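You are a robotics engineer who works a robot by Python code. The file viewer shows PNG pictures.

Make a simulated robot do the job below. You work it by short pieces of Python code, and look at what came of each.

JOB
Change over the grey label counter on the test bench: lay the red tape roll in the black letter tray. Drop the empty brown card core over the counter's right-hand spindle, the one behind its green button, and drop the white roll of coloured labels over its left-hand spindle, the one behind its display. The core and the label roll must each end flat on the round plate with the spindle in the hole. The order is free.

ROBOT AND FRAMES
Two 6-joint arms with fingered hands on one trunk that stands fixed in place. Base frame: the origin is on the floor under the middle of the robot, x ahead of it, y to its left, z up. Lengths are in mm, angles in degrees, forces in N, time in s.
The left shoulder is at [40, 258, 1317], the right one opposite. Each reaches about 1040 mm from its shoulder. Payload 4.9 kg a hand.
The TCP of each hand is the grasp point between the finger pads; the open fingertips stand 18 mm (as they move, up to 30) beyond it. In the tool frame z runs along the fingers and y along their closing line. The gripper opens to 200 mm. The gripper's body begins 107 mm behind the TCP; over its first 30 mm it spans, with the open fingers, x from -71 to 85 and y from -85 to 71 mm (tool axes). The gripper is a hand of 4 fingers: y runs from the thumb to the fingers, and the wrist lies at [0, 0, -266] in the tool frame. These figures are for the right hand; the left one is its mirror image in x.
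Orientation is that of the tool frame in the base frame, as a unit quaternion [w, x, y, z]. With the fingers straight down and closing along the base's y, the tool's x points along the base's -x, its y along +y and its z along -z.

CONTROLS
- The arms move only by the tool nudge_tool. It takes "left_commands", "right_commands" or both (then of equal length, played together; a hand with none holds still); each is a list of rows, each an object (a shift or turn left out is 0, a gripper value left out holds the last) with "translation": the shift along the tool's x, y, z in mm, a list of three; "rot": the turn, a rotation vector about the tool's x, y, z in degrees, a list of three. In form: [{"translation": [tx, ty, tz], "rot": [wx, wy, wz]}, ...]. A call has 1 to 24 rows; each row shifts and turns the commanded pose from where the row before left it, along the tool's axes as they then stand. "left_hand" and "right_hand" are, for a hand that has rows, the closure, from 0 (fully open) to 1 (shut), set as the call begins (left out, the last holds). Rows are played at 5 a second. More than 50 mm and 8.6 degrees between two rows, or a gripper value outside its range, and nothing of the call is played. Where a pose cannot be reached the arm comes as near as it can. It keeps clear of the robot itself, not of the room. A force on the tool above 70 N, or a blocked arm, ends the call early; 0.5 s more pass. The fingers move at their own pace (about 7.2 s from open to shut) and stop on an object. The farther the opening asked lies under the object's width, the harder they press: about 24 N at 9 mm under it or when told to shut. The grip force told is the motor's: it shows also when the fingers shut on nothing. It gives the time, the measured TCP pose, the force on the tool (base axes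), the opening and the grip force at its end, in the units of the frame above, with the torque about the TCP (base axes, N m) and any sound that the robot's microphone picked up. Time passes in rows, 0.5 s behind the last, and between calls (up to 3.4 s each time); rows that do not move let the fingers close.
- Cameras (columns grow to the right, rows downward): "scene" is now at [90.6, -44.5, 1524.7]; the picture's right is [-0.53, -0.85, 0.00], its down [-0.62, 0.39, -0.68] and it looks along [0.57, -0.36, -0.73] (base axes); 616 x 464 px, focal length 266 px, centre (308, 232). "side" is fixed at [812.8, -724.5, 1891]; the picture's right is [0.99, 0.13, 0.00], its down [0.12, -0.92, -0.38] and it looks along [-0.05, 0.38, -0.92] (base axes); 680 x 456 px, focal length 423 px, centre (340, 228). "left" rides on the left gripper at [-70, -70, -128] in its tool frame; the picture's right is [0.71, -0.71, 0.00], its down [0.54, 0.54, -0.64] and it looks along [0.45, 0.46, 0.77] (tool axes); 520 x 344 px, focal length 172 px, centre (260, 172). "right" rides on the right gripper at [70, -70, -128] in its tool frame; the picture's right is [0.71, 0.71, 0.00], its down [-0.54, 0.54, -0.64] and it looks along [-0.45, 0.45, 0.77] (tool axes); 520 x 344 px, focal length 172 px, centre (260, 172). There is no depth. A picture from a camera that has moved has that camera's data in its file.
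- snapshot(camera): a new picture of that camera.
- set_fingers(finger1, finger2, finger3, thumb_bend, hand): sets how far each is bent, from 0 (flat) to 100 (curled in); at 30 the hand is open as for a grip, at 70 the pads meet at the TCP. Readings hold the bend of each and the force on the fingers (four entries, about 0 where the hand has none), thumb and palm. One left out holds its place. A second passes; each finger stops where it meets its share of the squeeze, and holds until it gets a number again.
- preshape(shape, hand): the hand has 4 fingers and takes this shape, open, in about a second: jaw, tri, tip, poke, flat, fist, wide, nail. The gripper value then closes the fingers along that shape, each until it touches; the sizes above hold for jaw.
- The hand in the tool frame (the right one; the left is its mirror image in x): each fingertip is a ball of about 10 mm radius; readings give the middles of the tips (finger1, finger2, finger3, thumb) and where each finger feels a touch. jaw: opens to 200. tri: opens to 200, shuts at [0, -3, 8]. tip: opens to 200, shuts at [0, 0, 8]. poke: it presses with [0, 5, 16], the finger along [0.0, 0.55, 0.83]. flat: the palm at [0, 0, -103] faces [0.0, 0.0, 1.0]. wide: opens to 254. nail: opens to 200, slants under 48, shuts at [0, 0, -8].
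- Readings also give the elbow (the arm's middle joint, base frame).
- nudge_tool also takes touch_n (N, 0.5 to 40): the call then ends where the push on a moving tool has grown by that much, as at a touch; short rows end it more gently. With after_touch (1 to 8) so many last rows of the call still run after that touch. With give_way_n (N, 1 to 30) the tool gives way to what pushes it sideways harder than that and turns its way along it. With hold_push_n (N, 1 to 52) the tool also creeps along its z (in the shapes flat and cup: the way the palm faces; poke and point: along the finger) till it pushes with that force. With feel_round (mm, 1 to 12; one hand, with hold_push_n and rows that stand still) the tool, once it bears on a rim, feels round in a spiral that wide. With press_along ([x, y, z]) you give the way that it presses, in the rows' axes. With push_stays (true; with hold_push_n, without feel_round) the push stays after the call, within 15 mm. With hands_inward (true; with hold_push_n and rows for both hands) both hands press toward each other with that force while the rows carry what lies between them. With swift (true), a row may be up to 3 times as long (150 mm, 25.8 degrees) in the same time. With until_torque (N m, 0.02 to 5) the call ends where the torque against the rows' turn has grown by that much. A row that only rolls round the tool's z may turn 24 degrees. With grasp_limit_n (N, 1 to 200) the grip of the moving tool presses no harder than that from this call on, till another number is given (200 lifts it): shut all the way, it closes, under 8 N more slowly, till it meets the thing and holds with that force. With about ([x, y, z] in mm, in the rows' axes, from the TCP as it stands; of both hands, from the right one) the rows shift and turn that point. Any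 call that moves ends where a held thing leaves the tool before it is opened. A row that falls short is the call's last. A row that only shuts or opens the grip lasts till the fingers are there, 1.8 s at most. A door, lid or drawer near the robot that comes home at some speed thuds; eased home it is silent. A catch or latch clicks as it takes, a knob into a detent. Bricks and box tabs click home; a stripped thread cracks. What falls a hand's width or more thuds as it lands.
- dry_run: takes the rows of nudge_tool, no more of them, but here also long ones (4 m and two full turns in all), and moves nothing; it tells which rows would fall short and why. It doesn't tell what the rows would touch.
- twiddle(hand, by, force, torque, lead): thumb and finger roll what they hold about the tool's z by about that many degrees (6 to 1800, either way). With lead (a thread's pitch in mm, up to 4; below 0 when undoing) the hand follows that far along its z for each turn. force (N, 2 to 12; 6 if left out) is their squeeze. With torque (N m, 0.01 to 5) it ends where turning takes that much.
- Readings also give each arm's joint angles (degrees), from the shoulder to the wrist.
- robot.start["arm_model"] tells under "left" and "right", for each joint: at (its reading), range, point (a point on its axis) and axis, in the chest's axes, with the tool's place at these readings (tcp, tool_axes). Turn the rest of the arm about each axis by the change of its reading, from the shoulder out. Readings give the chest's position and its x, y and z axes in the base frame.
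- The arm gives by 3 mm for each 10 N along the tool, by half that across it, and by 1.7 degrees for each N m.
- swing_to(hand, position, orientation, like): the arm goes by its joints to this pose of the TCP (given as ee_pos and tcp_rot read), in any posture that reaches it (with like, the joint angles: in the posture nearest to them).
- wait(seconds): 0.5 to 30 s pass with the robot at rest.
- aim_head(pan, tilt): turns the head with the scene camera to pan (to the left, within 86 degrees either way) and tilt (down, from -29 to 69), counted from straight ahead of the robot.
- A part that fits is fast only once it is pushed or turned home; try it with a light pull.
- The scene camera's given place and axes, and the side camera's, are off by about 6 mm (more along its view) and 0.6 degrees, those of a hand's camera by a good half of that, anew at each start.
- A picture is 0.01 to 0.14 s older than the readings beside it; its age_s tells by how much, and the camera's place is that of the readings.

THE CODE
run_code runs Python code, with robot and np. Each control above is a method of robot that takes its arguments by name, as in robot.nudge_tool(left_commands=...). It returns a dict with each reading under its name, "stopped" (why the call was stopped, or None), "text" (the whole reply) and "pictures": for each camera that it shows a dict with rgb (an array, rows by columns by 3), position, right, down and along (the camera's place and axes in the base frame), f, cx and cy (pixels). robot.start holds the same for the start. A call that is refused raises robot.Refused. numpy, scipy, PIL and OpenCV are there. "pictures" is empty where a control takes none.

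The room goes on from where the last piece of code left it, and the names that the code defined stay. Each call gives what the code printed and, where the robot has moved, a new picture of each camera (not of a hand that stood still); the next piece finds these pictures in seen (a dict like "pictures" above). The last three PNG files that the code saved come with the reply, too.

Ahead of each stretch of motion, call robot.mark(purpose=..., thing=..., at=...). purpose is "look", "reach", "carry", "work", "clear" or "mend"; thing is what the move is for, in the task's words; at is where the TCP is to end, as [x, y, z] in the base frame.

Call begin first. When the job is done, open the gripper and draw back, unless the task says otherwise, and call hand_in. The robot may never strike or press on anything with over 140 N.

Request:
begin()

```text
The code runs in /workdir/runs/start0.
t: 0.0
left_ee_pos: [744.3, -7.0, 1170.8]
left_tcp_rot: [0.0, 0.216, 0.976, 0.0]
left_ft_force: [-0.8, 0.8, -0.7]
left_wrist_torque: [-0.02, 0.01, 0.0]
left_finger_gap: 199.8
left_finger_force: 0.0
left_shape: jaw
left_bend: [30.0, 30.0, 30.0, 30.0]
left_finger forces: [0.0, 0.0, 0.1, 0.0, 0.0, 0.0]
left_fingertips: [[-110.1, -0.4, 8.5], [0.5, 109.3, 7.8], [109.6, 0.6, 7.3], [-0.7, -110.2, 7.5]]
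left_joint angles: [83.2, -21.2, 0.0, 30.0, 59.1, -150.0, 146.9]
left_elbow: [388.2, 123.9, 1310.0]
right_ee_pos: [432.5, -491.2, 1239.2]
right_tcp_rot: [0.0, 0.215, 0.977, 0.0]
right_ft_force: [-0.1, 0.3, 0.1]
right_wrist_torque: [-0.02, -0.01, 0.03]
right_finger_gap: 199.6
right_finger_force: 0.0
right_shape: jaw
right_bend: [30.0, 30.0, 30.0, 30.0]
right_finger forces: [0.0, 0.0, 0.0, 0.0, 0.1, 0.1]
right_fingertips: [[108.7, -0.4, 7.1], [-0.3, 108.5, 8.0], [-109.1, 0.9, 7.9], [-0.4, -110.2, 7.9]]
right_joint angles: [9.0, 117.9, 0.0, 110.5, -95.5, 108.3, 98.3]
right_elbow: [45.6, -587.0, 1495.5]
chest position: [-0.7, 0.1, 1316.6]
chest axes: [[1.0, 0.0, 0.0], [0.0, 1.0, 0.0], [0.0, 0.0, 1.0]]
head pan, tilt: [-32.2, 47.2]
at 0 s; pictures: scene, right, left, side
```

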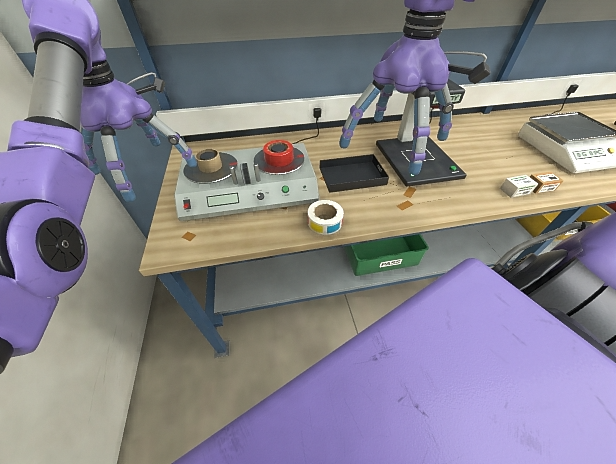

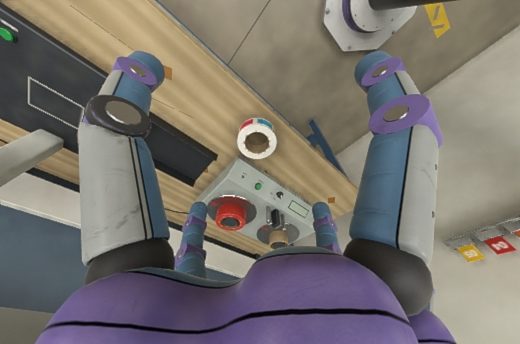

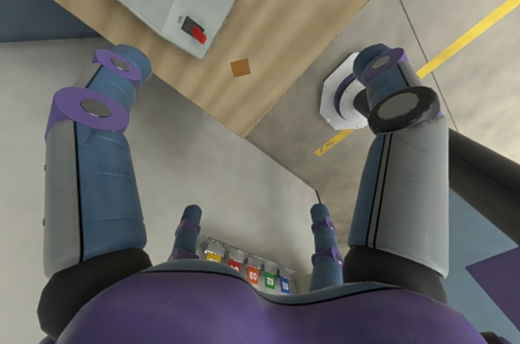

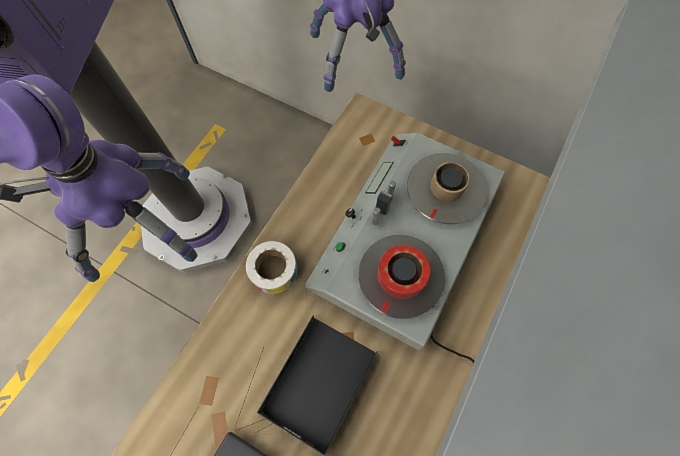

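```python
from PIL import Image
import cv2, json
print(robot.start.keys())
for k,v in robot.start['pictures'].items():
    print(k,{a:b for a,b in v.items() if a!='rgb'})
print(robot.start['arm_model'])
def crop(p,x0,y0,x1,y1,s,name,grid=True):
    im=p['rgb'][y0:y1,x0:x1]
    im=cv2.resize(np.ascontiguousarray(im),None,fx=s,fy=s,interpolation=cv2.INTER_CUBIC)
    if grid:
        st=20 if (x1-x0)>100 else 10
        for x in range((x0//st+1)*st,x1,st):
            X=int((x-x0+.5)*s); cv2.line(im,(X,0),(X,8),(255,255,0),1); cv2.putText(im,str(x),(X-12,20),0,.4,(255,255,0),1)
        for y in range((y0//st+1)*st,y1,st):
            Y=int((y-y0+.5)*s); cv2.line(im,(0,Y),(8,Y),(255,255,0),1); cv2.putText(im,str(y),(10,Y+4),0,.4,(255,255,0),1)
    Image.fromarray(im).save(name)
    return im
P0=robot.start['pictures']
crop(P0['scene'],165,125,400,250,5,'a.png')
crop(P0['side'],235,120,515,360,4,'b.png')
crop(P0['right'],180,105,340,260,6,'c.png')
```

```text
dict_keys(['stopped', 'text', 't', 'left_ee_pos', 'left_tcp_rot', 'left_ft_force', 'left_wrist_torque', 'left_finger_gap', 'left_finger_force', 'left_shape', 'left_bend', 'left_finger forces', 'left_fingertips', 'left_joint angles', 'left_elbow', 'right_ee_pos', 'right_tcp_rot', 'right_ft_force', 'right_wrist_torque', 'right_finger_gap', 'right_finger_force', 'right_shape', 'right_bend', 'right_finger forces', 'right_fingertips', 'right_joint angles', 'right_elbow', 'chest position', 'chest axes', 'head pan, tilt', 'pictures', 'arm_model'])
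scene {'position': array([  90.6,  -44.5, 1524.7]), 'right': array([-0.5335, -0.8458,  0.    ]), 'down': array([-0.6204,  0.3914, -0.6796]), 'along': array([ 0.5748, -0.3626, -0.7335]), 'f': 265.8, 'cx': 308.0, 'cy': 232.0, 'age_s': 0.09}
right {'position': array([ 339.4, -524.2, 1367.3]), 'right': array([-0.3445,  0.9388, -0.0011]), 'down': array([0.7189, 0.2645, 0.6428]), 'along': array([ 0.6037,  0.2207, -0.7661]), 'f': 172.5, 'cx': 260.0, 'cy': 172.0, 'age_s': 0.096}
left {'position': array([ 775.7,  -99.4, 1298.2]), 'right': array([-0.9391, -0.3436, -0.0011]), 'down': array([-0.2641,  0.7197,  0.642 ]), 'along': array([-0.2198,  0.6032, -0.7667]), 'f': 172.5, 'cx': 260.0, 'cy': 172.0, 'age_s': 0.105}
side {'position': array([ 812.8, -724.5, 1891. ]), 'right': array([0.9913, 0.1313, 0.    ]), 'down': array([ 0.1213, -0.9164, -0.3813]), 'along': array([-0.0501,  0.378 , -0.9244]), 'f': 422.7, 'cx': 340.0, 'cy': 228.0, 'age_s': 0.11}
{'left': {'at': [83.16, -21.22, 0.0, 29.96, 59.09, -150.02, 146.89], 'range': [[-66.0, 170.0], [-23.0, 147.0], [0.0, 0.0], [2.0, 144.0], [-164.0, 164.0], [-164.0, 164.0], [-172.0, 172.0]], 'point': [[40.0, 181.6, 0.0], [40.0, 258.1, 0.0], [143.6, 217.6, -12.4], [389.3, 123.1, -8.9], [510.7, 77.2, 12.0], [743.7, -7.6, 120.1], [743.8, -7.6, 65.1]], 'axis': [[0.0, -1.0, 0.0], [0.119, 0.0, 0.9929], [0.0, 0.0, 0.0], [-0.3593, -0.9322, 0.0431], [-0.8614, 0.3135, -0.3997], [-0.8574, -0.1235, 0.4995], [-0.0007, -0.0006, 1.0]], 'slides': [False, False, False, False, False, False, False], 'tcp': [743.9, -7.4, -145.6], 'tool_axes': [[-0.9068, 0.4216, -0.0003], [0.4216, 0.9068, 0.0008], [0.0007, 0.0006, -1.0]]}, 'right': {'at': [9.03, 117.9, 0.0, 110.51, -95.48, 108.29, 98.27], 'range': [[-66.0, 170.0], [-23.0, 147.0], [0.0, 0.0], [2.0, 144.0], [-164.0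, 164.0], [-164.0, 164.0], [-172.0, 172.0]], 'point': [[40.0, -181.7, 0.0], [40.0, -258.1, 0.0], [31.8, -357.1, 51.7], [44.9, -587.9, 177.6], [175.1, -575.6, 191.7], [432.3, -491.9, 187.7], [432.3, -491.9, 132.7]], 'axis': [[0.0, -1.0, 0.0], [-0.9876, 0.0, -0.157], [0.0, 0.0, 0.0], [-0.1388, 0.4679, 0.8728], [0.9508, 0.3096, -0.0148], [0.2481, 0.8296, -0.5001], [0.0001, 0.0, -1.0]], 'slides': [False, False, False, False, False, False, False], 'tcp': [432.3, -491.9, -78.0], 'tool_axes': [[-0.9069, 0.4213, -0.0001], [0.4213, 0.9069, 0.0], [0.0001, 0.0, -1.0]]}}
at 0 s; pictures: a.png, b.png, c.png
```

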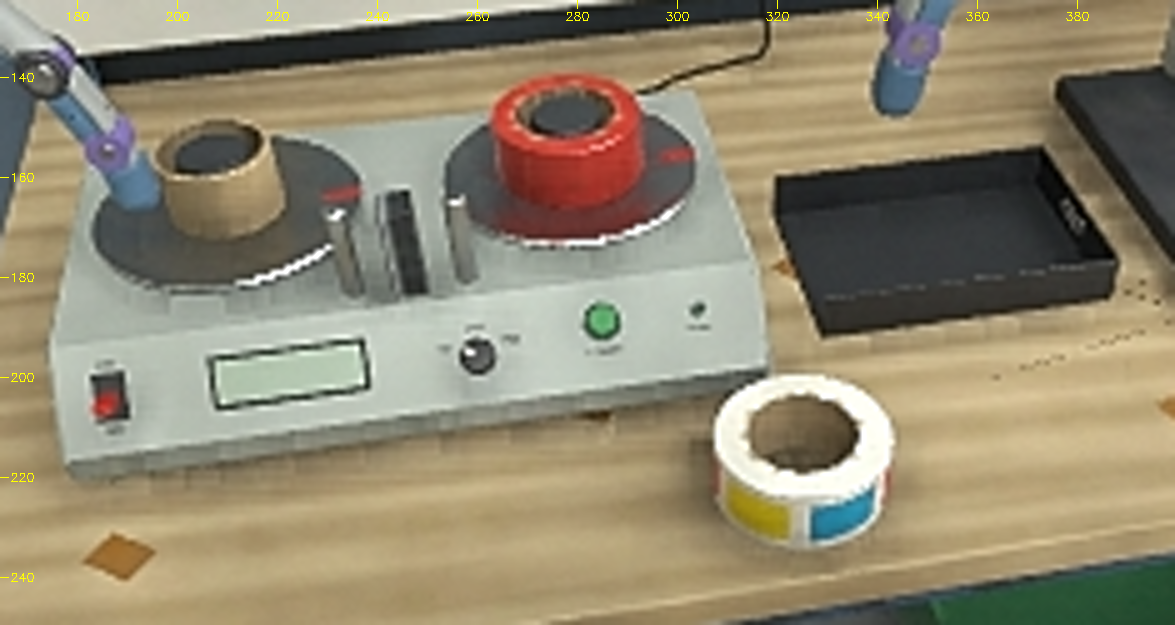

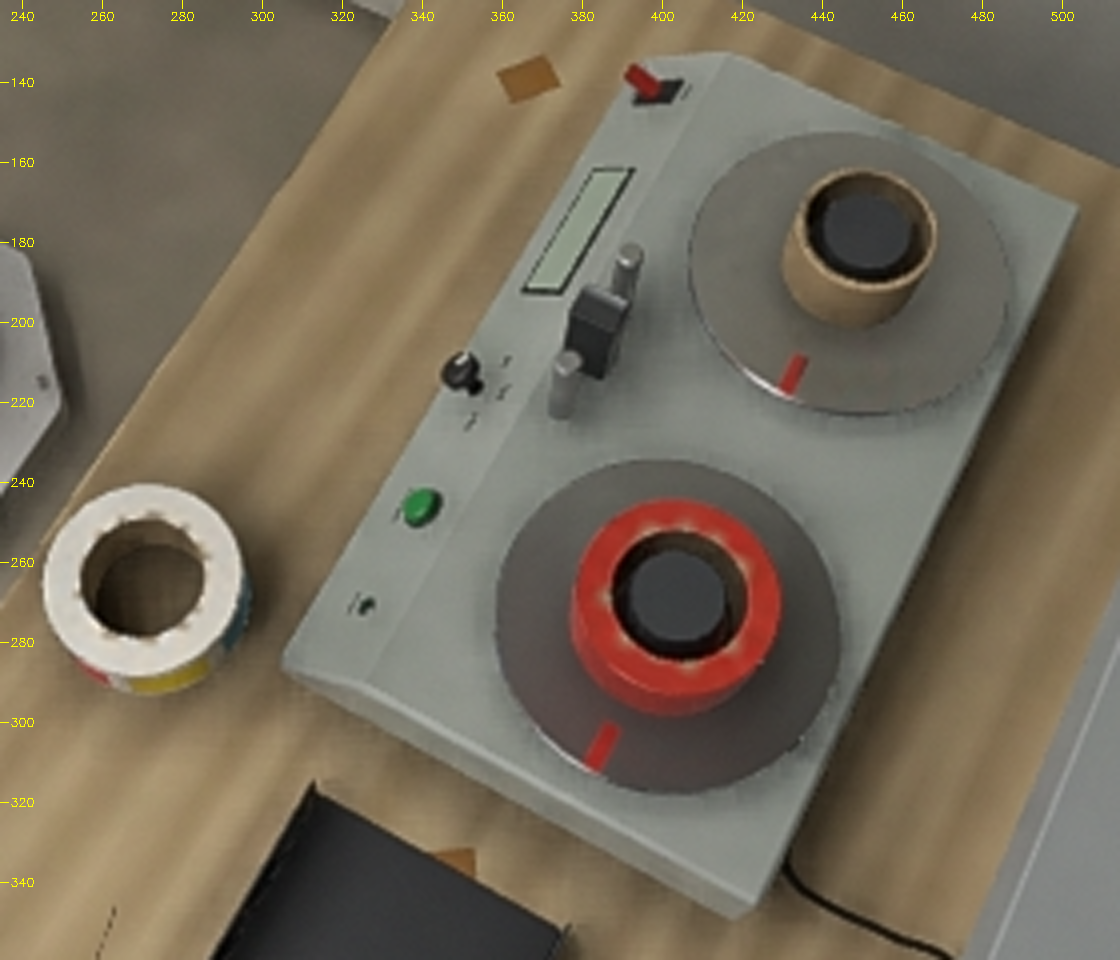

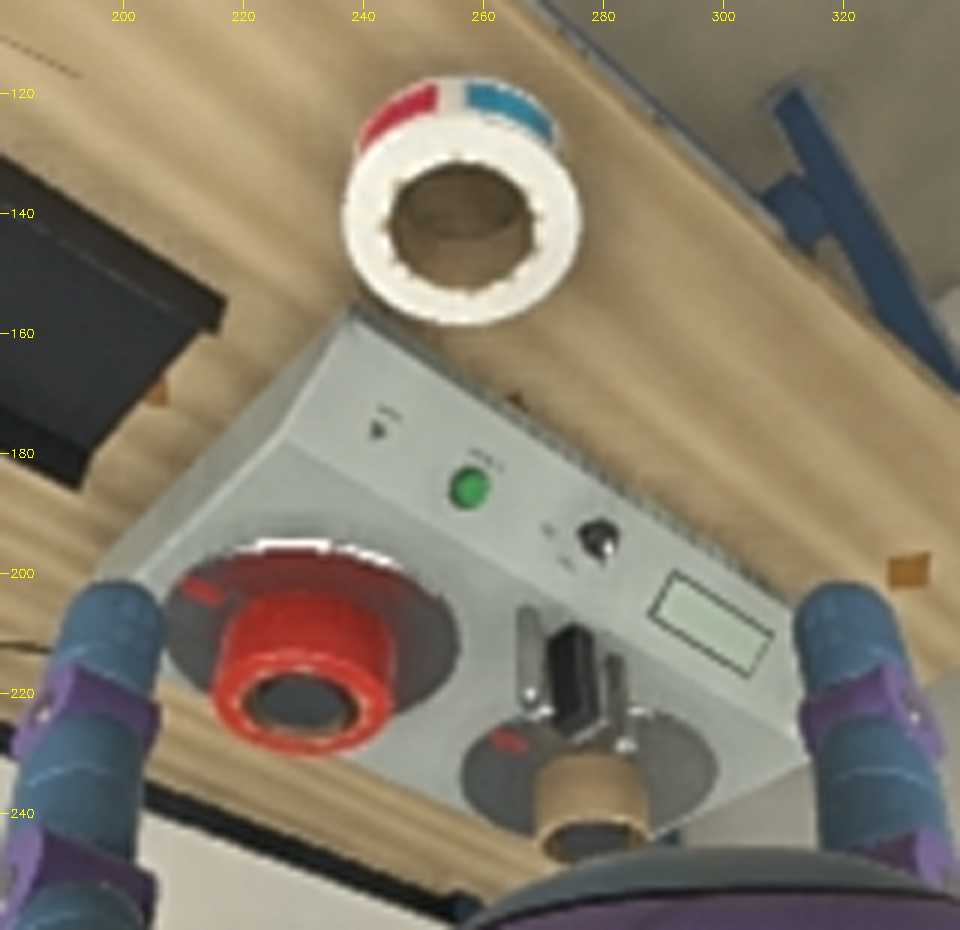

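```python
from scipy.spatial.transform import Rotation as Rot, Slerp
from scipy.optimize import least_squares
def camR(p):
    M=np.array([p['right'],p['down'],p['along']]).T
    U,_,Vt=np.linalg.svd(M); return U@Vt
def proj(p,X):
    c=(np.atleast_2d(X)-p['position'])@camR(p)
    return np.c_[p['cx']+p['f']*c[:,0]/c[:,2],p['cy']+p['f']*c[:,1]/c[:,2]]
def ray(p,uv):
    d=camR(p)@np.array([(uv[0]-p['cx'])/p['f'],(uv[1]-p['cy'])/p['f'],1]); return d/np.linalg.norm(d)
def onz(p,uv,z):
    d=ray(p,uv); return p['position']+d*(z-p['position'][2])/d[2]
def tri(obs):
    A=np.zeros((3,3));b=np.zeros(3)
    for p,uv in obs:
        d=ray(p,uv);M=np.eye(3)-np.outer(d,d);A+=M;b+=M@p['position']
    X=np.linalg.solve(A,b)
    return X,[np.round(proj(p,X)[0]-uv,1) for p,uv in obs]
cs=lambda X,Y:np.array([165+X/5,125+Y/5]); cd=lambda X,Y:np.array([235+X/4,120+Y/4]); cr=lambda X,Y:np.array([180+X/6,105+Y/6])
F={'green':dict(scene=cs(601,320),side=cd(421,506),right=cr(469,488)),
'led':dict(scene=cs(698,310),side=cd(366,605),right=cr(378,430)),
'knob':dict(scene=cs(478,355),side=cd(460,370),right=cr(599,540)),
'dTL':dict(scene=cs(209,357),side=cd(634,168),right=cr(752,677)),
'dTR':dict(scene=cs(364,339),side=cd(561,294),right=cr(650,612)),
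'dBR':dict(scene=cs(370,388),side=cd(522,292),right=cr(675,570)),
'dBL':dict(scene=cs(216,410),side=cd(594,168),right=cr(773,634)),
'stick':dict(scene=cs(119,556),side=cd(528,79),right=cr(909,570),left=np.array([240,67.5])),
'red':dict(scene=cs(567,112),side=cd(678,597),right=cr(302,700)),
'core':dict(scene=cs(215,150),side=cd(866,228)),
'label':dict(scene=cs(804,435),side=cd(144,580),right=cr(462,222)),
'mR':dict(scene=cs(675,156),side=cd(601,747),right=cr(200,592)),
'mL':dict(scene=cs(341,193),side=cd(793,374),right=cr(508,741)),
'postL':dict(scene=cs(336,212),side=cd(630,255),right=cr(626,745)),
'postR':dict(scene=cs(456,201),side=cd(567,362),right=cr(532,697)),
'cornFR':dict(scene=cs(768,368),side=cd(283,660),right=cr(352,318)),
}
for k,o in F.items():
    X,r=tri([(P0[c],uv) for c,uv in o.items()]); print(k,X.round(1),r)
crop(P0['side'],180,300,420,456,4,'a.png')
crop(P0['left'],130,0,300,150,6,'b.png')
crop(P0['scene'],300,100,480,240,6,'c.png')
```

```text
green [ 766.  -378.4  927.6] [array([0.9, 2.6]), array([-0.7, -0.1]), array([-0.8,  2.9])]
led [ 741.3 -443.8  925.8] [array([0.8, 2.6]), array([-0.8, -0.2]), array([-1.,  3.])]
knob [ 778.  -286.8  929. ] [array([0.6, 2.4]), array([-0.8,  0.1]), array([-0.7,  2.5])]
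dTL [ 872.2 -126.8  930.7] [array([0.3, 2.6]), array([-1.2, -0.3]), array([-1.3,  2.3])]
dTR [ 834.4 -225.3  928.9] [array([0.5, 2.8]), array([-1.1, -0.1]), array([-1.1,  2.7])]
dBR [ 809.7 -215.5  907.6] [array([0.5, 2.6]), array([-1. , -0.2]), array([-1.1,  2.4])]
dBL [ 847.4 -116.9  907. ] [array([0.2, 2.3]), array([-1.1,  0.1]), array([-1. ,  2.1])]
stick [794.4 -21.8 862.3] [array([0.3, 2.6]), array([-1.3,  0.1]), array([-1. ,  2.2]), array([-0. , -0.3])]
red [ 916.9 -436.9  996.8] [array([0.8, 3.3]), array([-0.5, -0.3]), array([-1.2,  3.3])]
core [1011.2 -197.1 1006.9] [array([0.2, 0.1]), array([ 0.2, -0.3])]
label [ 603.6 -442.   912.9] [array([0.9, 2.6]), array([-1.5, -0.3]), array([-1.4,  3.6])]
mR [ 887.  -514.5  952.2] [array([1.1, 2.5]), array([ 0.1, -0.5]), array([-0.8,  2.6])]
mL [ 981.2 -271.4  950.5] [array([0.7, 2.7]), array([-0.5, -0.3]), array([-0.9,  2.4])]
postL [ 870.5 -235.6 1009.3] [array([0.3, 2.8]), array([-1. , -0.2]), array([-1.2,  2.6])]
postR [ 841.1 -310.4 1009.2] [array([0.3, 2.5]), array([-0.8,  0.2]), array([-0.9,  2.5])]
cornFR [ 694.1 -475.   892.1] [array([1. , 2.4]), array([-0.8, -0.1]), array([-0.8,  3. ])]
at 0 s; pictures: a.png, b.png, c.png
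```

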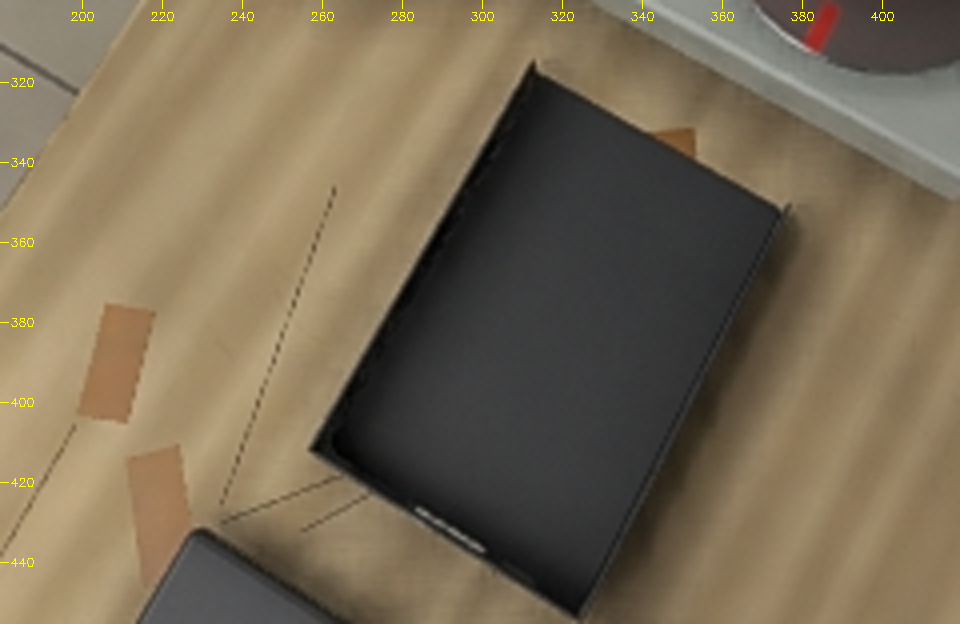

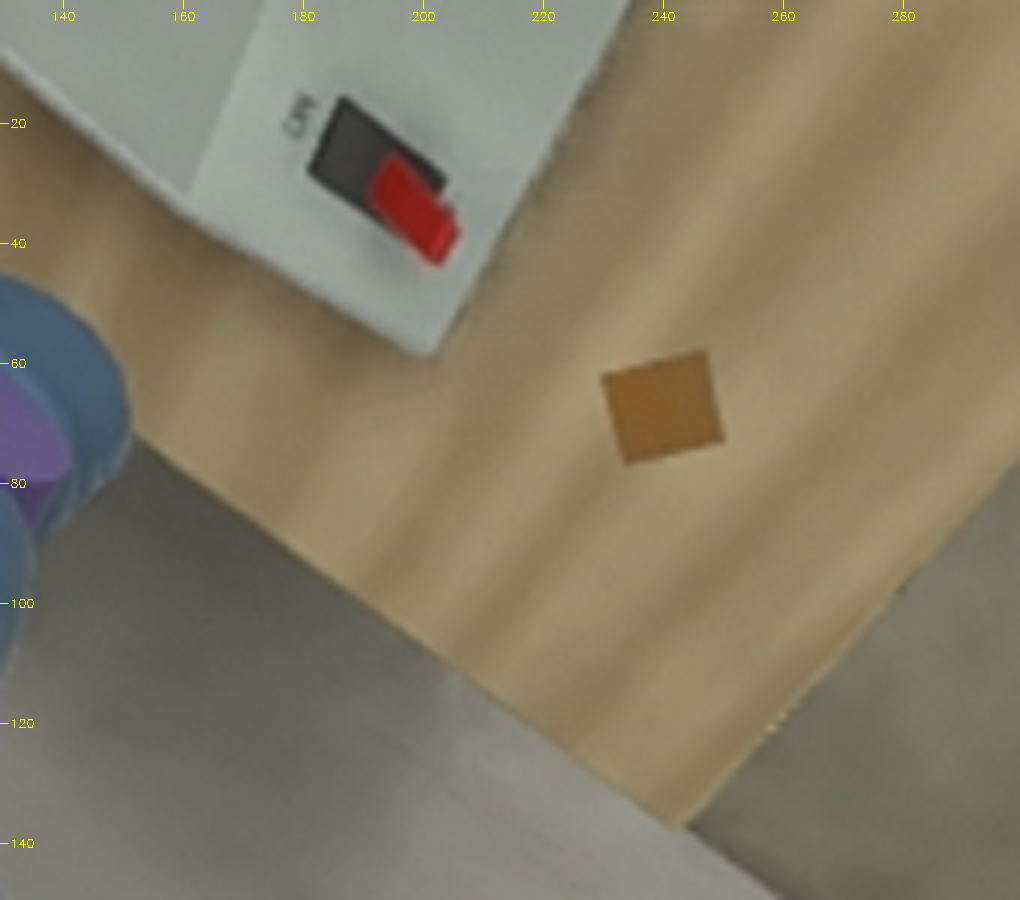

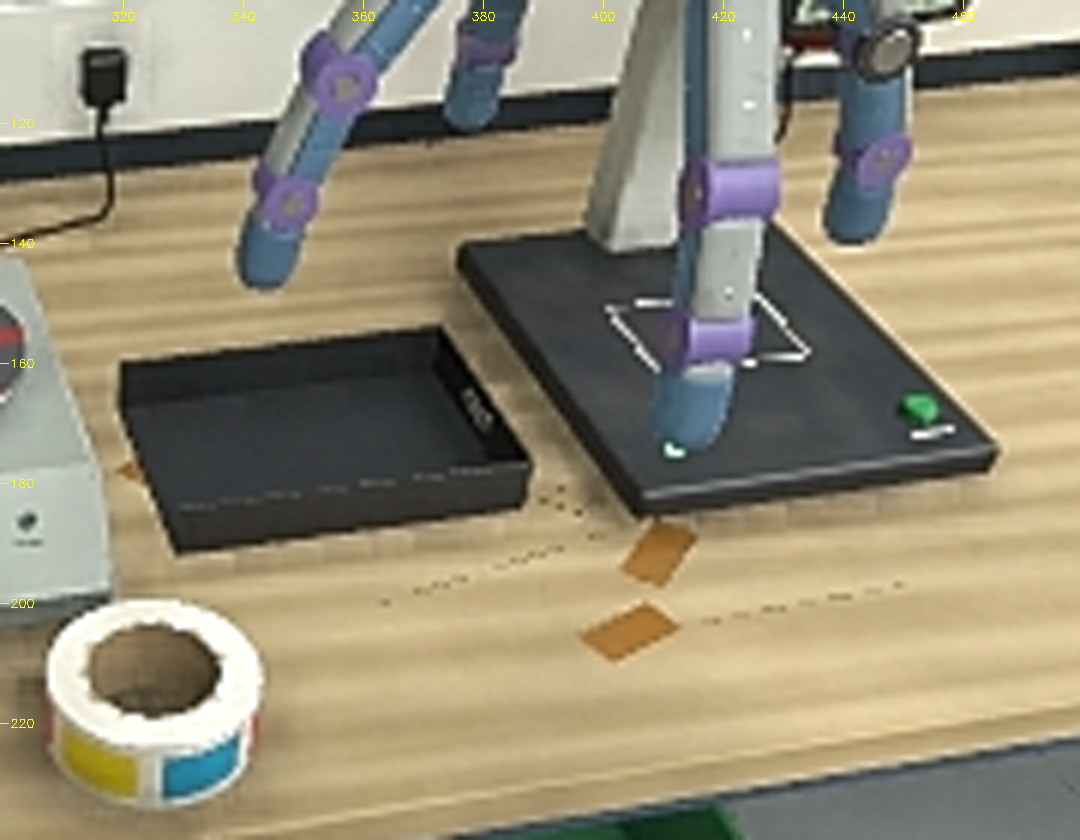

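```python
def Rq(q): return Rot.from_quat([q[1],q[2],q[3],q[0]])
def tips(r,h): return np.array(r[h+'_ee_pos'])+Rq(r[h+'_tcp_rot']).apply(np.array(r[h+'_fingertips']))
S=robot.start
def tiles(items,name,s=10,w=14):
    out=[]
    for p,uv,lab in items:
        x0=int(round(uv[0]))-w;y0=int(round(uv[1]))-w
        pad=np.pad(p['rgb'],((60,60),(60,60),(0,0)))
        im=cv2.resize(np.ascontiguousarray(pad[y0+60:y0+60+2*w,x0+60:x0+60+2*w]),None,fx=s,fy=s,interpolation=cv2.INTER_CUBIC)
        c=(int((uv[0]-x0)*s),int((uv[1]-y0)*s))
        cv2.drawMarker(im,c,(255,255,0),0,8,1)
        if len(uv)>2: cv2.circle(im,c,int(uv[2]*s),(255,255,0),1)
        cv2.putText(im,f'{lab} {x0},{y0}',(3,12),0,.4,(255,0,0),1)
        out.append(im)
    while len(out)%4: out.append(out[0]*0)
    Image.fromarray(np.vstack([np.hstack(out[i:i+4]) for i in range(0,len(out),4)])).save(name)
for c,n in (('scene','a.png'),('side','b.png')):
    it=[]
    for h in ('left','right'):
        for i,X in enumerate(tips(S,h)):
            uv=proj(P0[c],X)[0]; d=(X-P0[c]['position'])@P0[c]['along']
            it.append((P0[c],[uv[0],uv[1],10*P0[c]['f']/d],f'{h}{i}')); print(c,h,i,X.round(1),uv.round(1))
    tiles(it,n)
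```

```text
scene left 0 [ 843.9  -53.8 1162.3] [158.9 146.9]
scene left 1 [ 790.    92.3 1163. ] [ 97.7 174.1]
scene left 2 [ 645.2   39.8 1163.5] [131.6 200.5]
scene left 3 [ 698.4 -107.2 1163.3] [194.9 166.9]
scene right 0 [ 333.7 -445.9 1232.1] [419.6 174. ]
scene right 1 [ 478.3 -392.8 1231.2] [349.3 148.5]
scene right 2 [ 531.9 -536.2 1231.3] [382.1 122.4]
scene right 3 [ 386.6 -591.4 1231.3] [446.7 141.7]
side left 0 [ 843.9  -53.8 1162.3] [394.3  75.9]
side left 1 [ 790.    92.3 1163. ] [376.4  24.3]
side left 2 [ 645.2   39.8 1163.5] [311.3  34.8]
side left 3 [ 698.4 -107.2 1163.3] [325.   87.9]
side right 0 [ 333.7 -445.9 1232.1] [ 89.  192.4]
side right 1 [ 478.3 -392.8 1231.2] [178.1 175.8]
side right 2 [ 531.9 -536.2 1231.3] [185.7 255.3]
side right 3 [ 386.6 -591.4 1231.3] [ 88.8 276.3]
at 0 s; pictures: a.png, b.png
```

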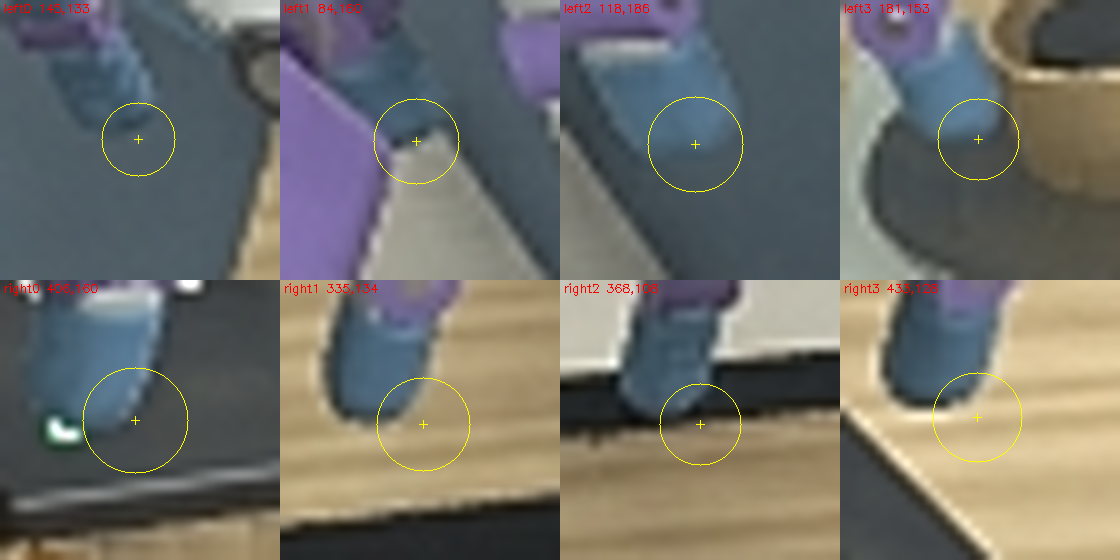

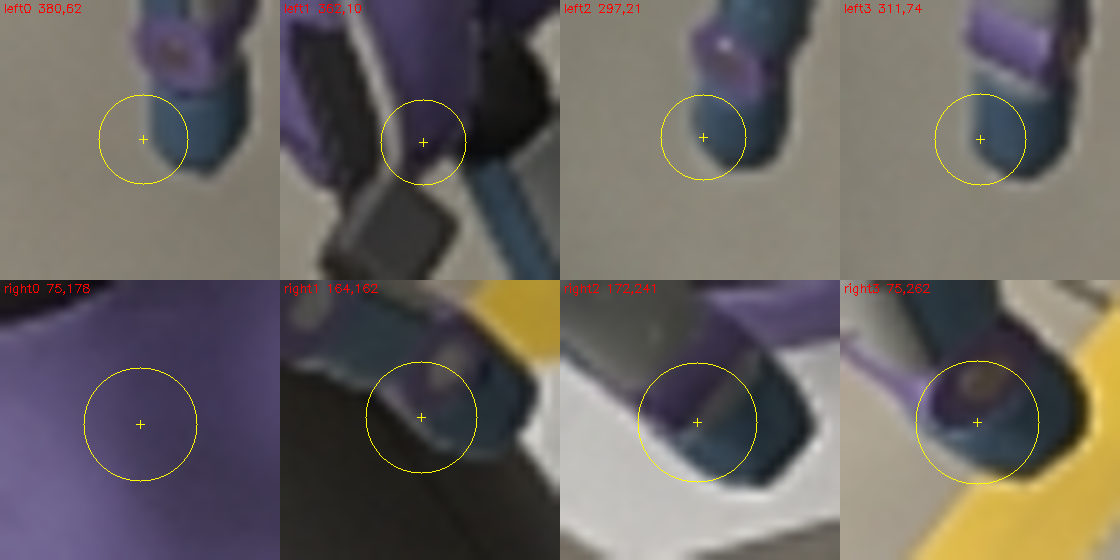

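```python
it=[]
for h in ('left','right'):
    for i,X in enumerate(tips(S,h)):
        uv=proj(P0[h],X)[0]; d=(X-P0[h]['position'])@P0[h]['along']
        it.append((P0[h],[uv[0],uv[1],10*P0[h]['f']/d],f'{h}{i}')); print(h,i,X.round(1),uv.round(1),d)
tiles(it,'a.png',s=5,w=28)
crop(P0['right'],0,0,260,200,4,'b.png')
crop(P0['right'],260,0,520,200,4,'c.png')
```

```text
left 0 [ 843.9  -53.8 1162.3] [142.3  64.9] 116.68710309293547
left 1 [ 790.    92.3 1163. ] [196.9 209.8] 216.15800140267731
left 2 [ 645.2   39.8 1163.5] [319.8 210.5] 215.92064282905275
left 3 [ 698.4 -107.2 1163.3] [372.4  64.9] 115.70299646768729
right 0 [ 333.7 -445.9 1232.1] [371.1  68.7] 117.3936874385512
right 1 [ 478.3 -392.8 1231.2] [320.1 209.5] 217.12126070219054
right 2 [ 531.9 -536.2 1231.3] [198.7 209.9] 217.7567556771995
right 3 [ 386.6 -591.4 1231.3] [144.1  67.7] 117.85702672918622
at 0 s; pictures: a.png, b.png, c.png
```

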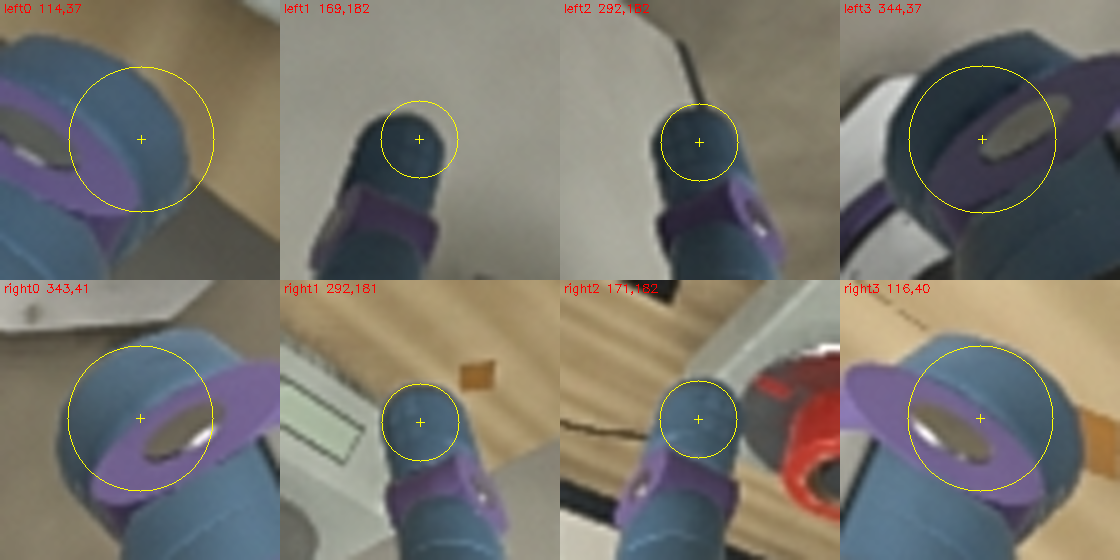

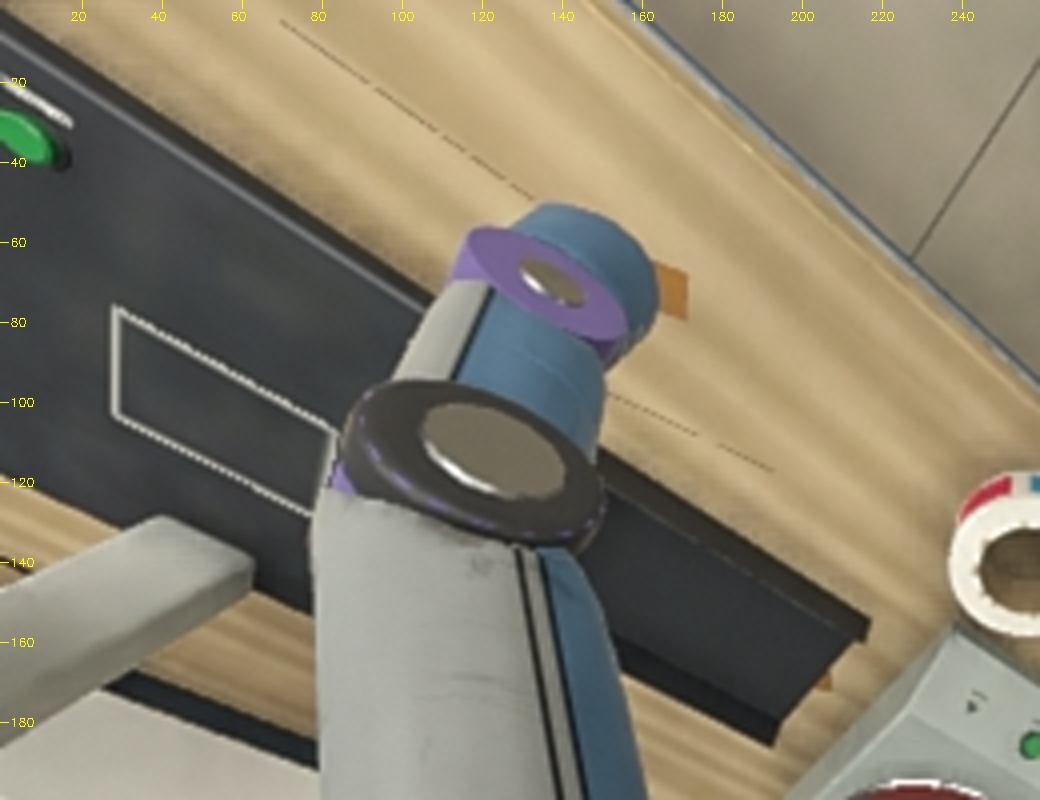

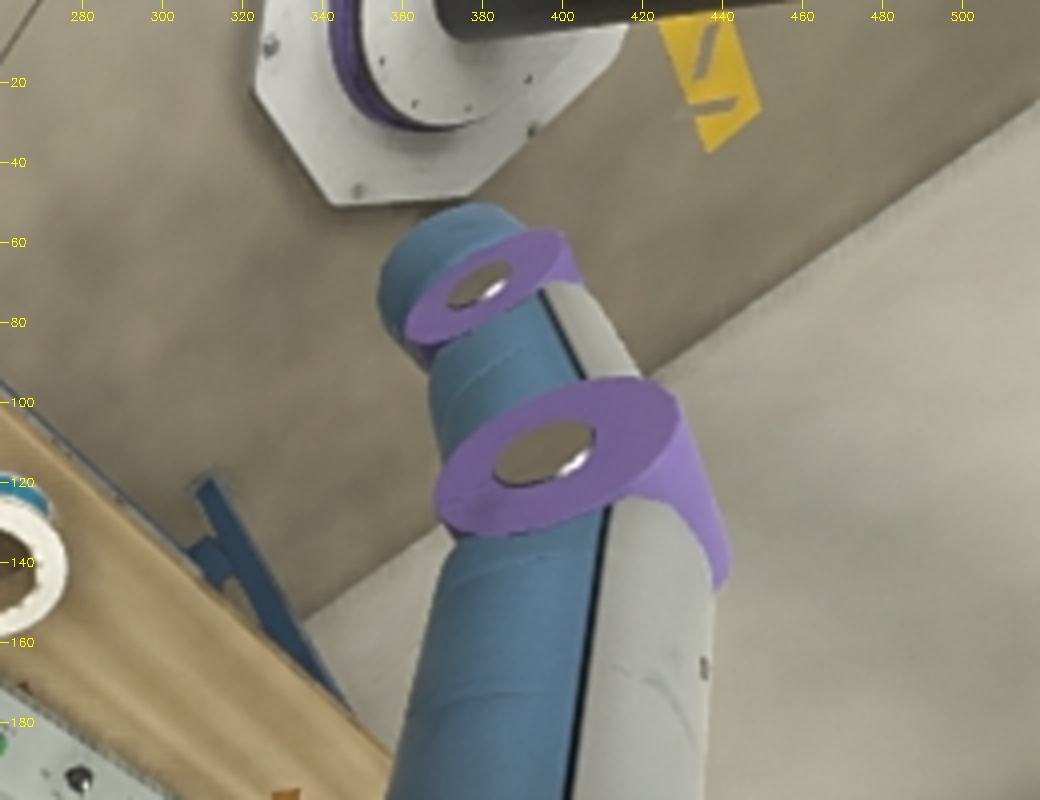

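```python
cs2=lambda X,Y:np.array([300+X/6,100+Y/6]); cd2=lambda X,Y:np.array([180+X/4,300+Y/4]); cl=lambda X,Y:np.array([130+X/6,Y/6]); cr2=lambda X,Y:np.array([X/4,Y/4])
F.update({
'stick':dict(scene=cs(119,556),side=cd(528,79),right=cr(909,570),left=cl(664,407)),
'trBL':dict(scene=cs2(120,363),side=cd2(791,205)),
'trBR':dict(scene=cs2(443,325),side=cd2(581,619)),
'trFR':dict(scene=cs2(533,461),side=cd2(309,449)),
'trFL':dict(scene=cs2(170,509),side=cd2(533,61),right=cr2(868,640)),
'st2':dict(scene=cs2(630,632),side=cd2(116,363)),
'scr1':dict(scene=cs2(380,604),side=cd2(335,186),right=cr2(775,470)),
'cornFL':dict(scene=cs(66,463),side=cd(647,58),left=cl(428,358)),
'tabc':dict(scene=np.array([139.5,269.5]),side=np.array([357,93.5]),left=cl(680,827)),
'gr2':dict(scene=cs2(920,406),right=cr2(22,137)),
})
IM={k:(k,P0[k]) for k in P0}   # image name -> (camera, picture)
nom=np.array([[110,0,8],[0,110,8],[-110,0,8],[0,-110,8.]])*[.997,.997,1]
def ntips(r,h): return np.array(r[h+'_ee_pos'])+Rq(r[h+'_tcp_rot']).apply(nom*([-1,1,1] if h=='left' else 1))
L,Rr=ntips(S,'left'),ntips(S,'right')
K=[('scene',L[0],(156.3,142.5),.8),('scene',L[2],(130.8,196.2),.8),('scene',L[3],(192.8,163),.8),
('scene',Rr[0],(414.5,169.8),.8),('scene',Rr[1],(344.2,144),.8),('scene',Rr[2],(378.4,117.7),.8),('scene',Rr[3],(441.8,136.6),.8),
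('side',L[0],(399.7,74.8),.8),('side',L[2],(315.2,33.7),.8),('side',L[3],(329.2,87.4),.8),
('side',Rr[1],(184.2,174.5),.8),('side',Rr[2],(191.2,255.8),.8),('side',Rr[3],(93.7,275.8),.8),
('right',Rr[1],(320.4,209.8),1),('right',Rr[2],(198.2,209.8),1),('right',Rr[0],(373,68.7),2),('right',Rr[3],(144.5,68.5),2),
('left',L[1],(193.2,213.2),1),('left',L[2],(318.8,211.8),1),('left',L[0],(133,62),2.5),('left',L[3],(373,62),2.5)]
CN=['scene','side','right','left']
def corr(p,c):
    R=camR(p); R2=R@Rot.from_rotvec(np.radians(c[3:6])).as_matrix()
    q=dict(p); q['position']=p['position']+R@c[:3]; q['right'],q['down'],q['along']=R2.T
    if len(c)>6: q['f']=p['f']*(1+c[6])
    return q
sig={'scene':[5,5,8,.6,.6,.6,.002],'side':[5,5,8,.6,.6,.6,.002],'right':[3,3,4,.35,.35,.35,.002],'left':[3,3,4,.35,.35,.35,.002]}
def BA():
    names=list(F)
    X0=[tri([(IM[c][1],uv) for c,uv in F[n].items()])[0] for n in names]
    def res(x):
        C={c:x[7*i:7*i+7] for i,c in enumerate(CN)}
        Q={k:corr(p,C[c]) for k,(c,p) in IM.items()}
        X=x[28:].reshape(-1,3); r=[C[c]/sig[c] for c in CN]
        for n,Xi in zip(names,X):
            for c,uv in F[n].items(): r.append((proj(Q[c],Xi)[0]-uv)/.4)
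        for c,Xi,uv,s in K: r.append((proj(Q[c],Xi)[0]-uv)/s)
        D=dict(zip(names,X))
        for g in (['stick','st2','scr1'],['mR','mL'],['postL','postR'],['trBL','trBR','trFR','trFL']):
            z=np.array([D[n][2] for n in g]); r.append((z-z.mean())/.5)
        return np.concatenate(r)
    s=least_squares(res,np.r_[np.zeros(28),np.ravel(X0)],loss='soft_l1',x_scale='jac')
    return {c:s.x[7*i:7*i+7] for i,c in enumerate(CN)},dict(zip(names,s.x[28:].reshape(-1,3))),s
np.set_printoptions(suppress=True,precision=3,linewidth=160)
C,X,s=BA(); print(C,s.cost)
Q={k:corr(p,C[c]) for k,(c,p) in IM.items()}
for n in X: print(n,X[n].round(1),[(proj(Q[c],X[n])[0]-uv).round(1).tolist() for c,uv in F[n].items()])
for c,Xi,uv,s_ in K: print(c,(proj(Q[c],Xi)[0]-uv).round(1))
```

```text
{'scene': array([ 6.762,  1.293, -8.616, -1.034,  0.027,  0.268, -0.   ]), 'side': array([-3.958,  0.037,  3.39 , -0.015, -0.393, -0.092,  0.   ]), 'right': array([ 0.459, -0.947, -0.164, -0.247, -0.118,  0.078,  0.   ]), 'left': array([ 2.388, -1.05 ,  5.295,  0.108,  0.014,  0.241,  0.   ])} 44.99644687774354
green [ 756.9 -378.7  923.9] [[0.3, -0.0], [0.1, -0.0], [0.2, -0.0]]
led [ 732.5 -444.   921.5] [[-0.1, -0.1], [0.0, -0.0], [-0.0, -0.1]]
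knob [ 768.9 -287.   925.9] [[0.1, -0.2], [0.1, 0.1], [0.4, -0.2]]
dTL [ 863.3 -127.8  928.1] [[0.1, 0.1], [0.0, -0.2], [-0.3, -0.0]]
dTR [ 825.5 -225.8  926.1] [[0.0, 0.2], [-0.0, 0.0], [-0.1, 0.3]]
dBR [ 800.9 -215.9  904.4] [[0.1, -0.0], [0.1, -0.1], [-0.0, -0.1]]
dBL [ 838.3 -117.3  904.3] [[-0.0, -0.2], [0.1, 0.0], [0.2, -0.2]]
stick [787.6 -21.3 859.1] [[0.1, -0.2], [0.8, -0.1], [0.0, 0.2], [0.5, 0.1]]
red [ 907.4 -437.4  992.9] [[-0.1, 0.5], [-0.1, 0.0], [-0.2, 0.5]]
core [1000.5 -194.6  996.2] [[-0.7, -0.1], [-0.1, 0.3]]
label [ 595.5 -442.1  907.2] [[-0.1, 0.1], [-0.1, -0.1], [-0.4, 0.0]]
mR [ 877.1 -515.1  947.7] [[0.4, -0.2], [0.2, -0.1], [0.1, -0.4]]
mL [ 971.  -272.3  947.7] [[0.1, -0.0], [0.0, -0.1], [0.1, -0.0]]
postL [ 861.5 -236.7 1006.7] [[-0.3, 0.1], [-0.1, 0.1], [-0.2, 0.1]]
postR [ 831.9 -311.1 1006.7] [[-0.4, -0.3], [-0.1, 0.3], [0.2, -0.1]]
cornFR [ 685.3 -475.1  887.1] [[0.1, -0.3], [0.1, 0.0], [0.2, -0.2]]
trBL [ 873.  -607.4  897.7] [[-0.1, -0.2], [-0.1, 0.0]]
trBR [ 786.2 -828.5  897.7] [[-0.2, 0.1], [-0.1, 0.1]]
trFR [ 629.9 -768.2  897.8] [[0.2, 0.5], [0.2, 0.0]]
trFL [ 715.6 -545.5  897.6] [[1.4, 0.3], [0.0, -0.6], [-0.9, 0.6]]
st2 [ 504.6 -740.9  859.3] [[0.1, 0.3], [0.2, 0.0]]
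scr1 [ 607.9 -629.1  859.2] [[0.4, 0.1], [-0.1, 0.4], [4.1, 1.4]]
cornFL [865.7 -12.7 885.4] [[-0.9, -0.1], [-0.5, 0.3], [-0.1, -0.0]]
tabc [735.9 142.5 856.2] [[0.3, 0.1], [-0.2, -0.3], [-0.4, -0.1]]
gr2 [  534.5 -1023.9   902.9] [[-0.6, -0.1], [-0.0, -0.1]]
scene [0.1 0.3]
scene [0.  0.4]
scene [-0.4  0.1]
scene [-0.5 -0.3]
scene [ 0.5 -0.2]
scene [ 0.1 -0.4]
scene [-0.1  0. ]
side [-0.2 -0. ]
side [0.8 0.6]
side [ 0.6 -0.3]
side [-0.9  0.2]
side [-0.7 -0.2]
side [ 0.2 -0.4]
right [ 0.4 -0.1]
right [-0.2 -0.1]
right [-1.1 -0.7]
right [0.2 0.1]
left [-0.3 -1.1]
left [ 1.  -0.1]
left [-0.3  1.6]
left [-0.4  0.9]
at 0 s; pictures: none, as the robot has not moved
```

```python
del F['scr1']['right']
C,X,s=BA(); Q={k:corr(p,C[c]) for k,(c,p) in IM.items()}
from scipy.ndimage import map_coordinates, gaussian_filter
def samp(p,uv):
    im=p['rgb'].astype(float)
    return np.stack([map_coordinates(im[...,k],[uv[:,1]-.5,uv[:,0]-.5],order=3 if len(uv)>20000 else 1,mode='nearest') for k in range(3)],-1)
def circ(c,r,n=72,a0=0,a1=360):
    a=np.radians(np.linspace(a0,a1,n)); return np.array(c)+r*np.c_[np.cos(a),np.sin(a),0*a]
def over(p,center,halfmm,circles,size=480):
    uv=proj(p,center)[0]; d=(np.array(center)-p['position'])@p['along']; w=halfmm*p['f']/d
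    s=size/(2*w); g=(np.arange(size)+.5)/s
    U,V=np.meshgrid(uv[0]-w+g,uv[1]-w+g)
    im=np.clip(samp(p,np.c_[U.ravel(),V.ravel()]),0,255).reshape(size,size,3).astype(np.uint8).copy()
    for c,r,col in circles:
        for q in (proj(p,circ(c,r,48))-(uv-w))*s: cv2.circle(im,(int(q[0]),int(q[1])),1,col,-1)
    return im
def save(rows,name): Image.fromarray(np.vstack([np.hstack(r) for r in rows])).save(name)
G,B_,Y=(0,255,0),(0,200,255),(255,255,0)
lab=[([595.5,-442,907],57,G),([595.5,-442,907],36,G),([595.5,-442,859],57,B_),([595.5,-442,859],36,B_)]
red=[([907,-437,995],58,G),([907,-437,995],38,G),([907,-437,948],58,B_),([907,-437,948],100,Y),([907,-437,993],27,Y)]
cor=[([1000.5,-195,996],42,G),([1000.5,-195,948],42,B_),([1000.5,-195,948],100,Y),([1000.5,-195,993],27,Y)]
save([[over(Q[c],[595,-442,890],85,lab) for c in CN[:3]]],'a.png')
save([[over(Q[c],[907,-437,970],115,red) for c in CN[:3]]],'b.png')
save([[over(Q[c],[1000,-195,970],115,cor) for c in CN[:3]]],'c.png')
```

```text
at 0 s; pictures: a.png, b.png, c.png
```

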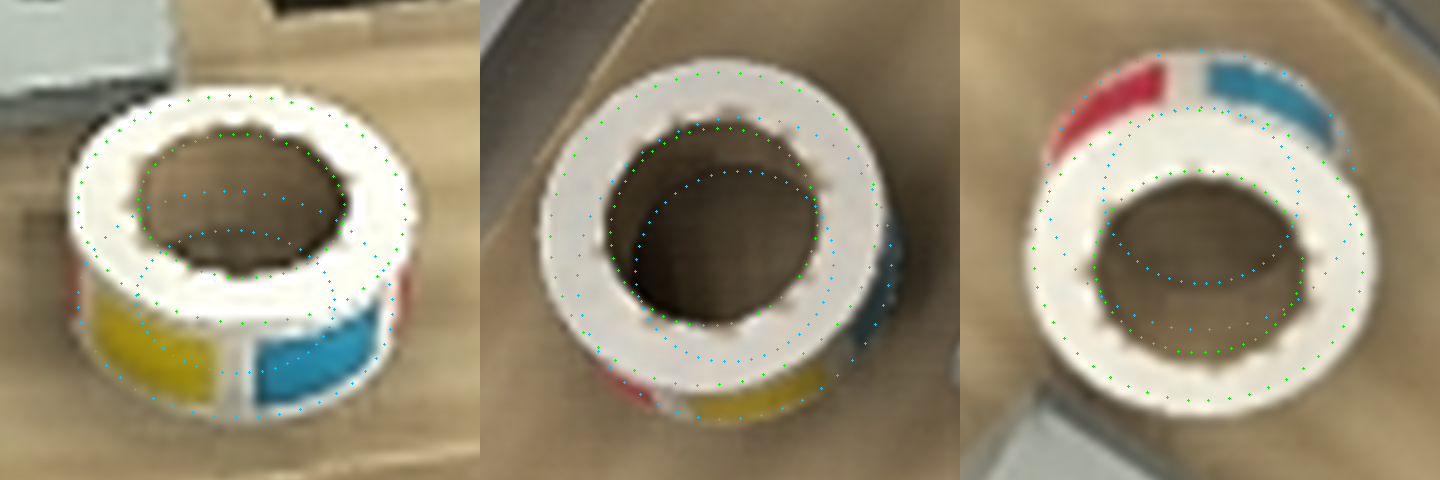

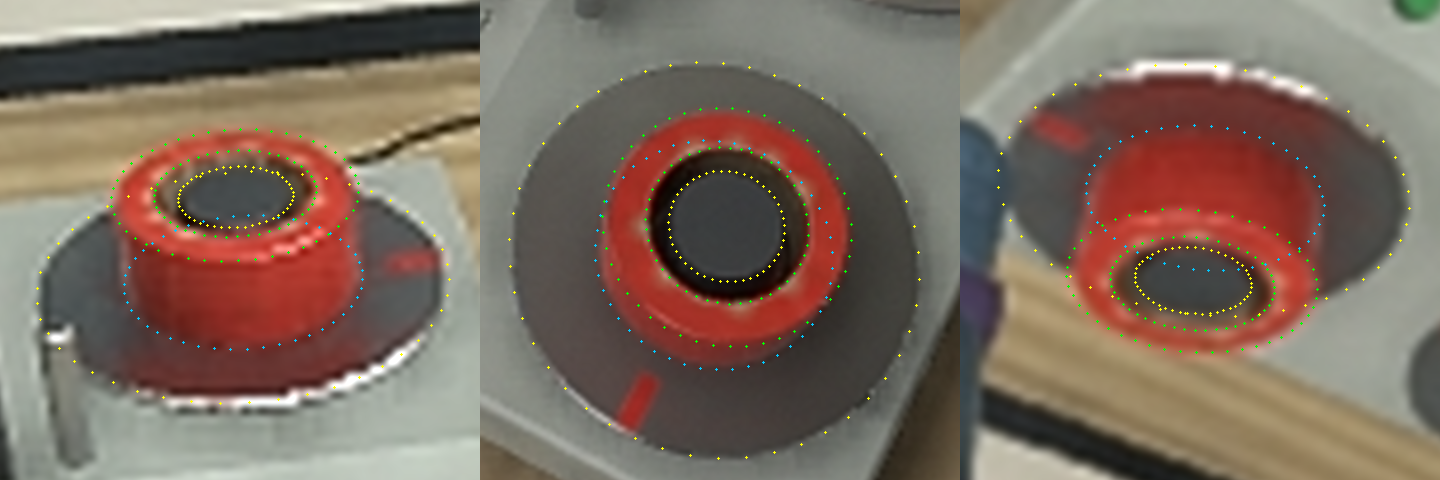

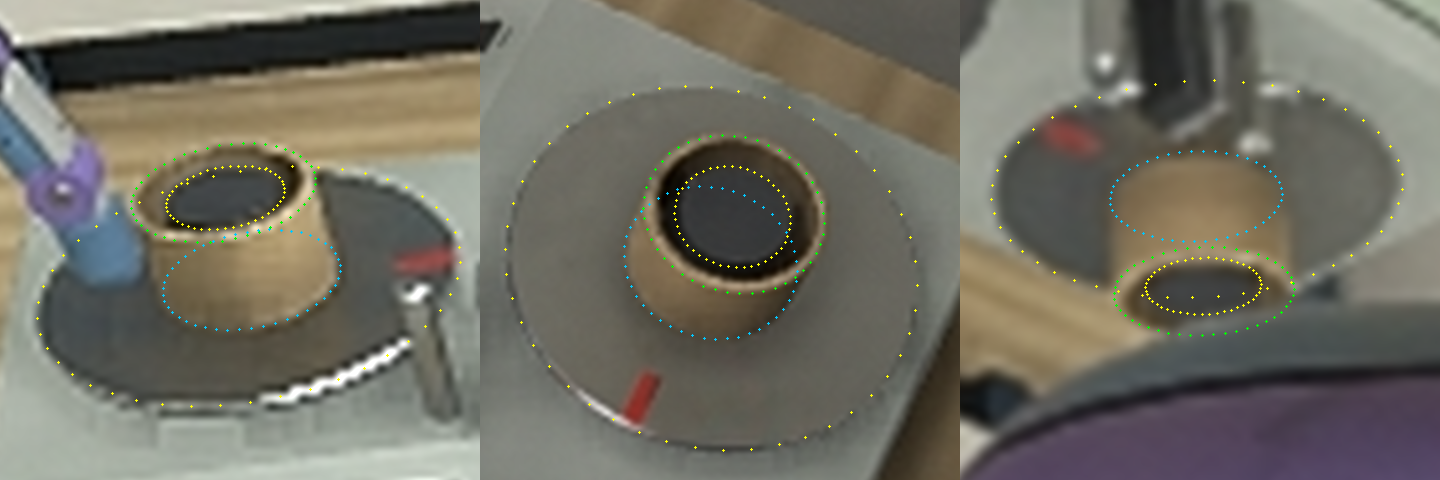

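```python
crop(P0['scene'],330,20,500,185,6,'a.png')
crop(P0['side'],0,130,210,290,5,'b.png')
crop(P0['side'],295,0,420,100,8,'c.png')
```

```text
at 0 s; pictures: a.png, b.png, c.png
```

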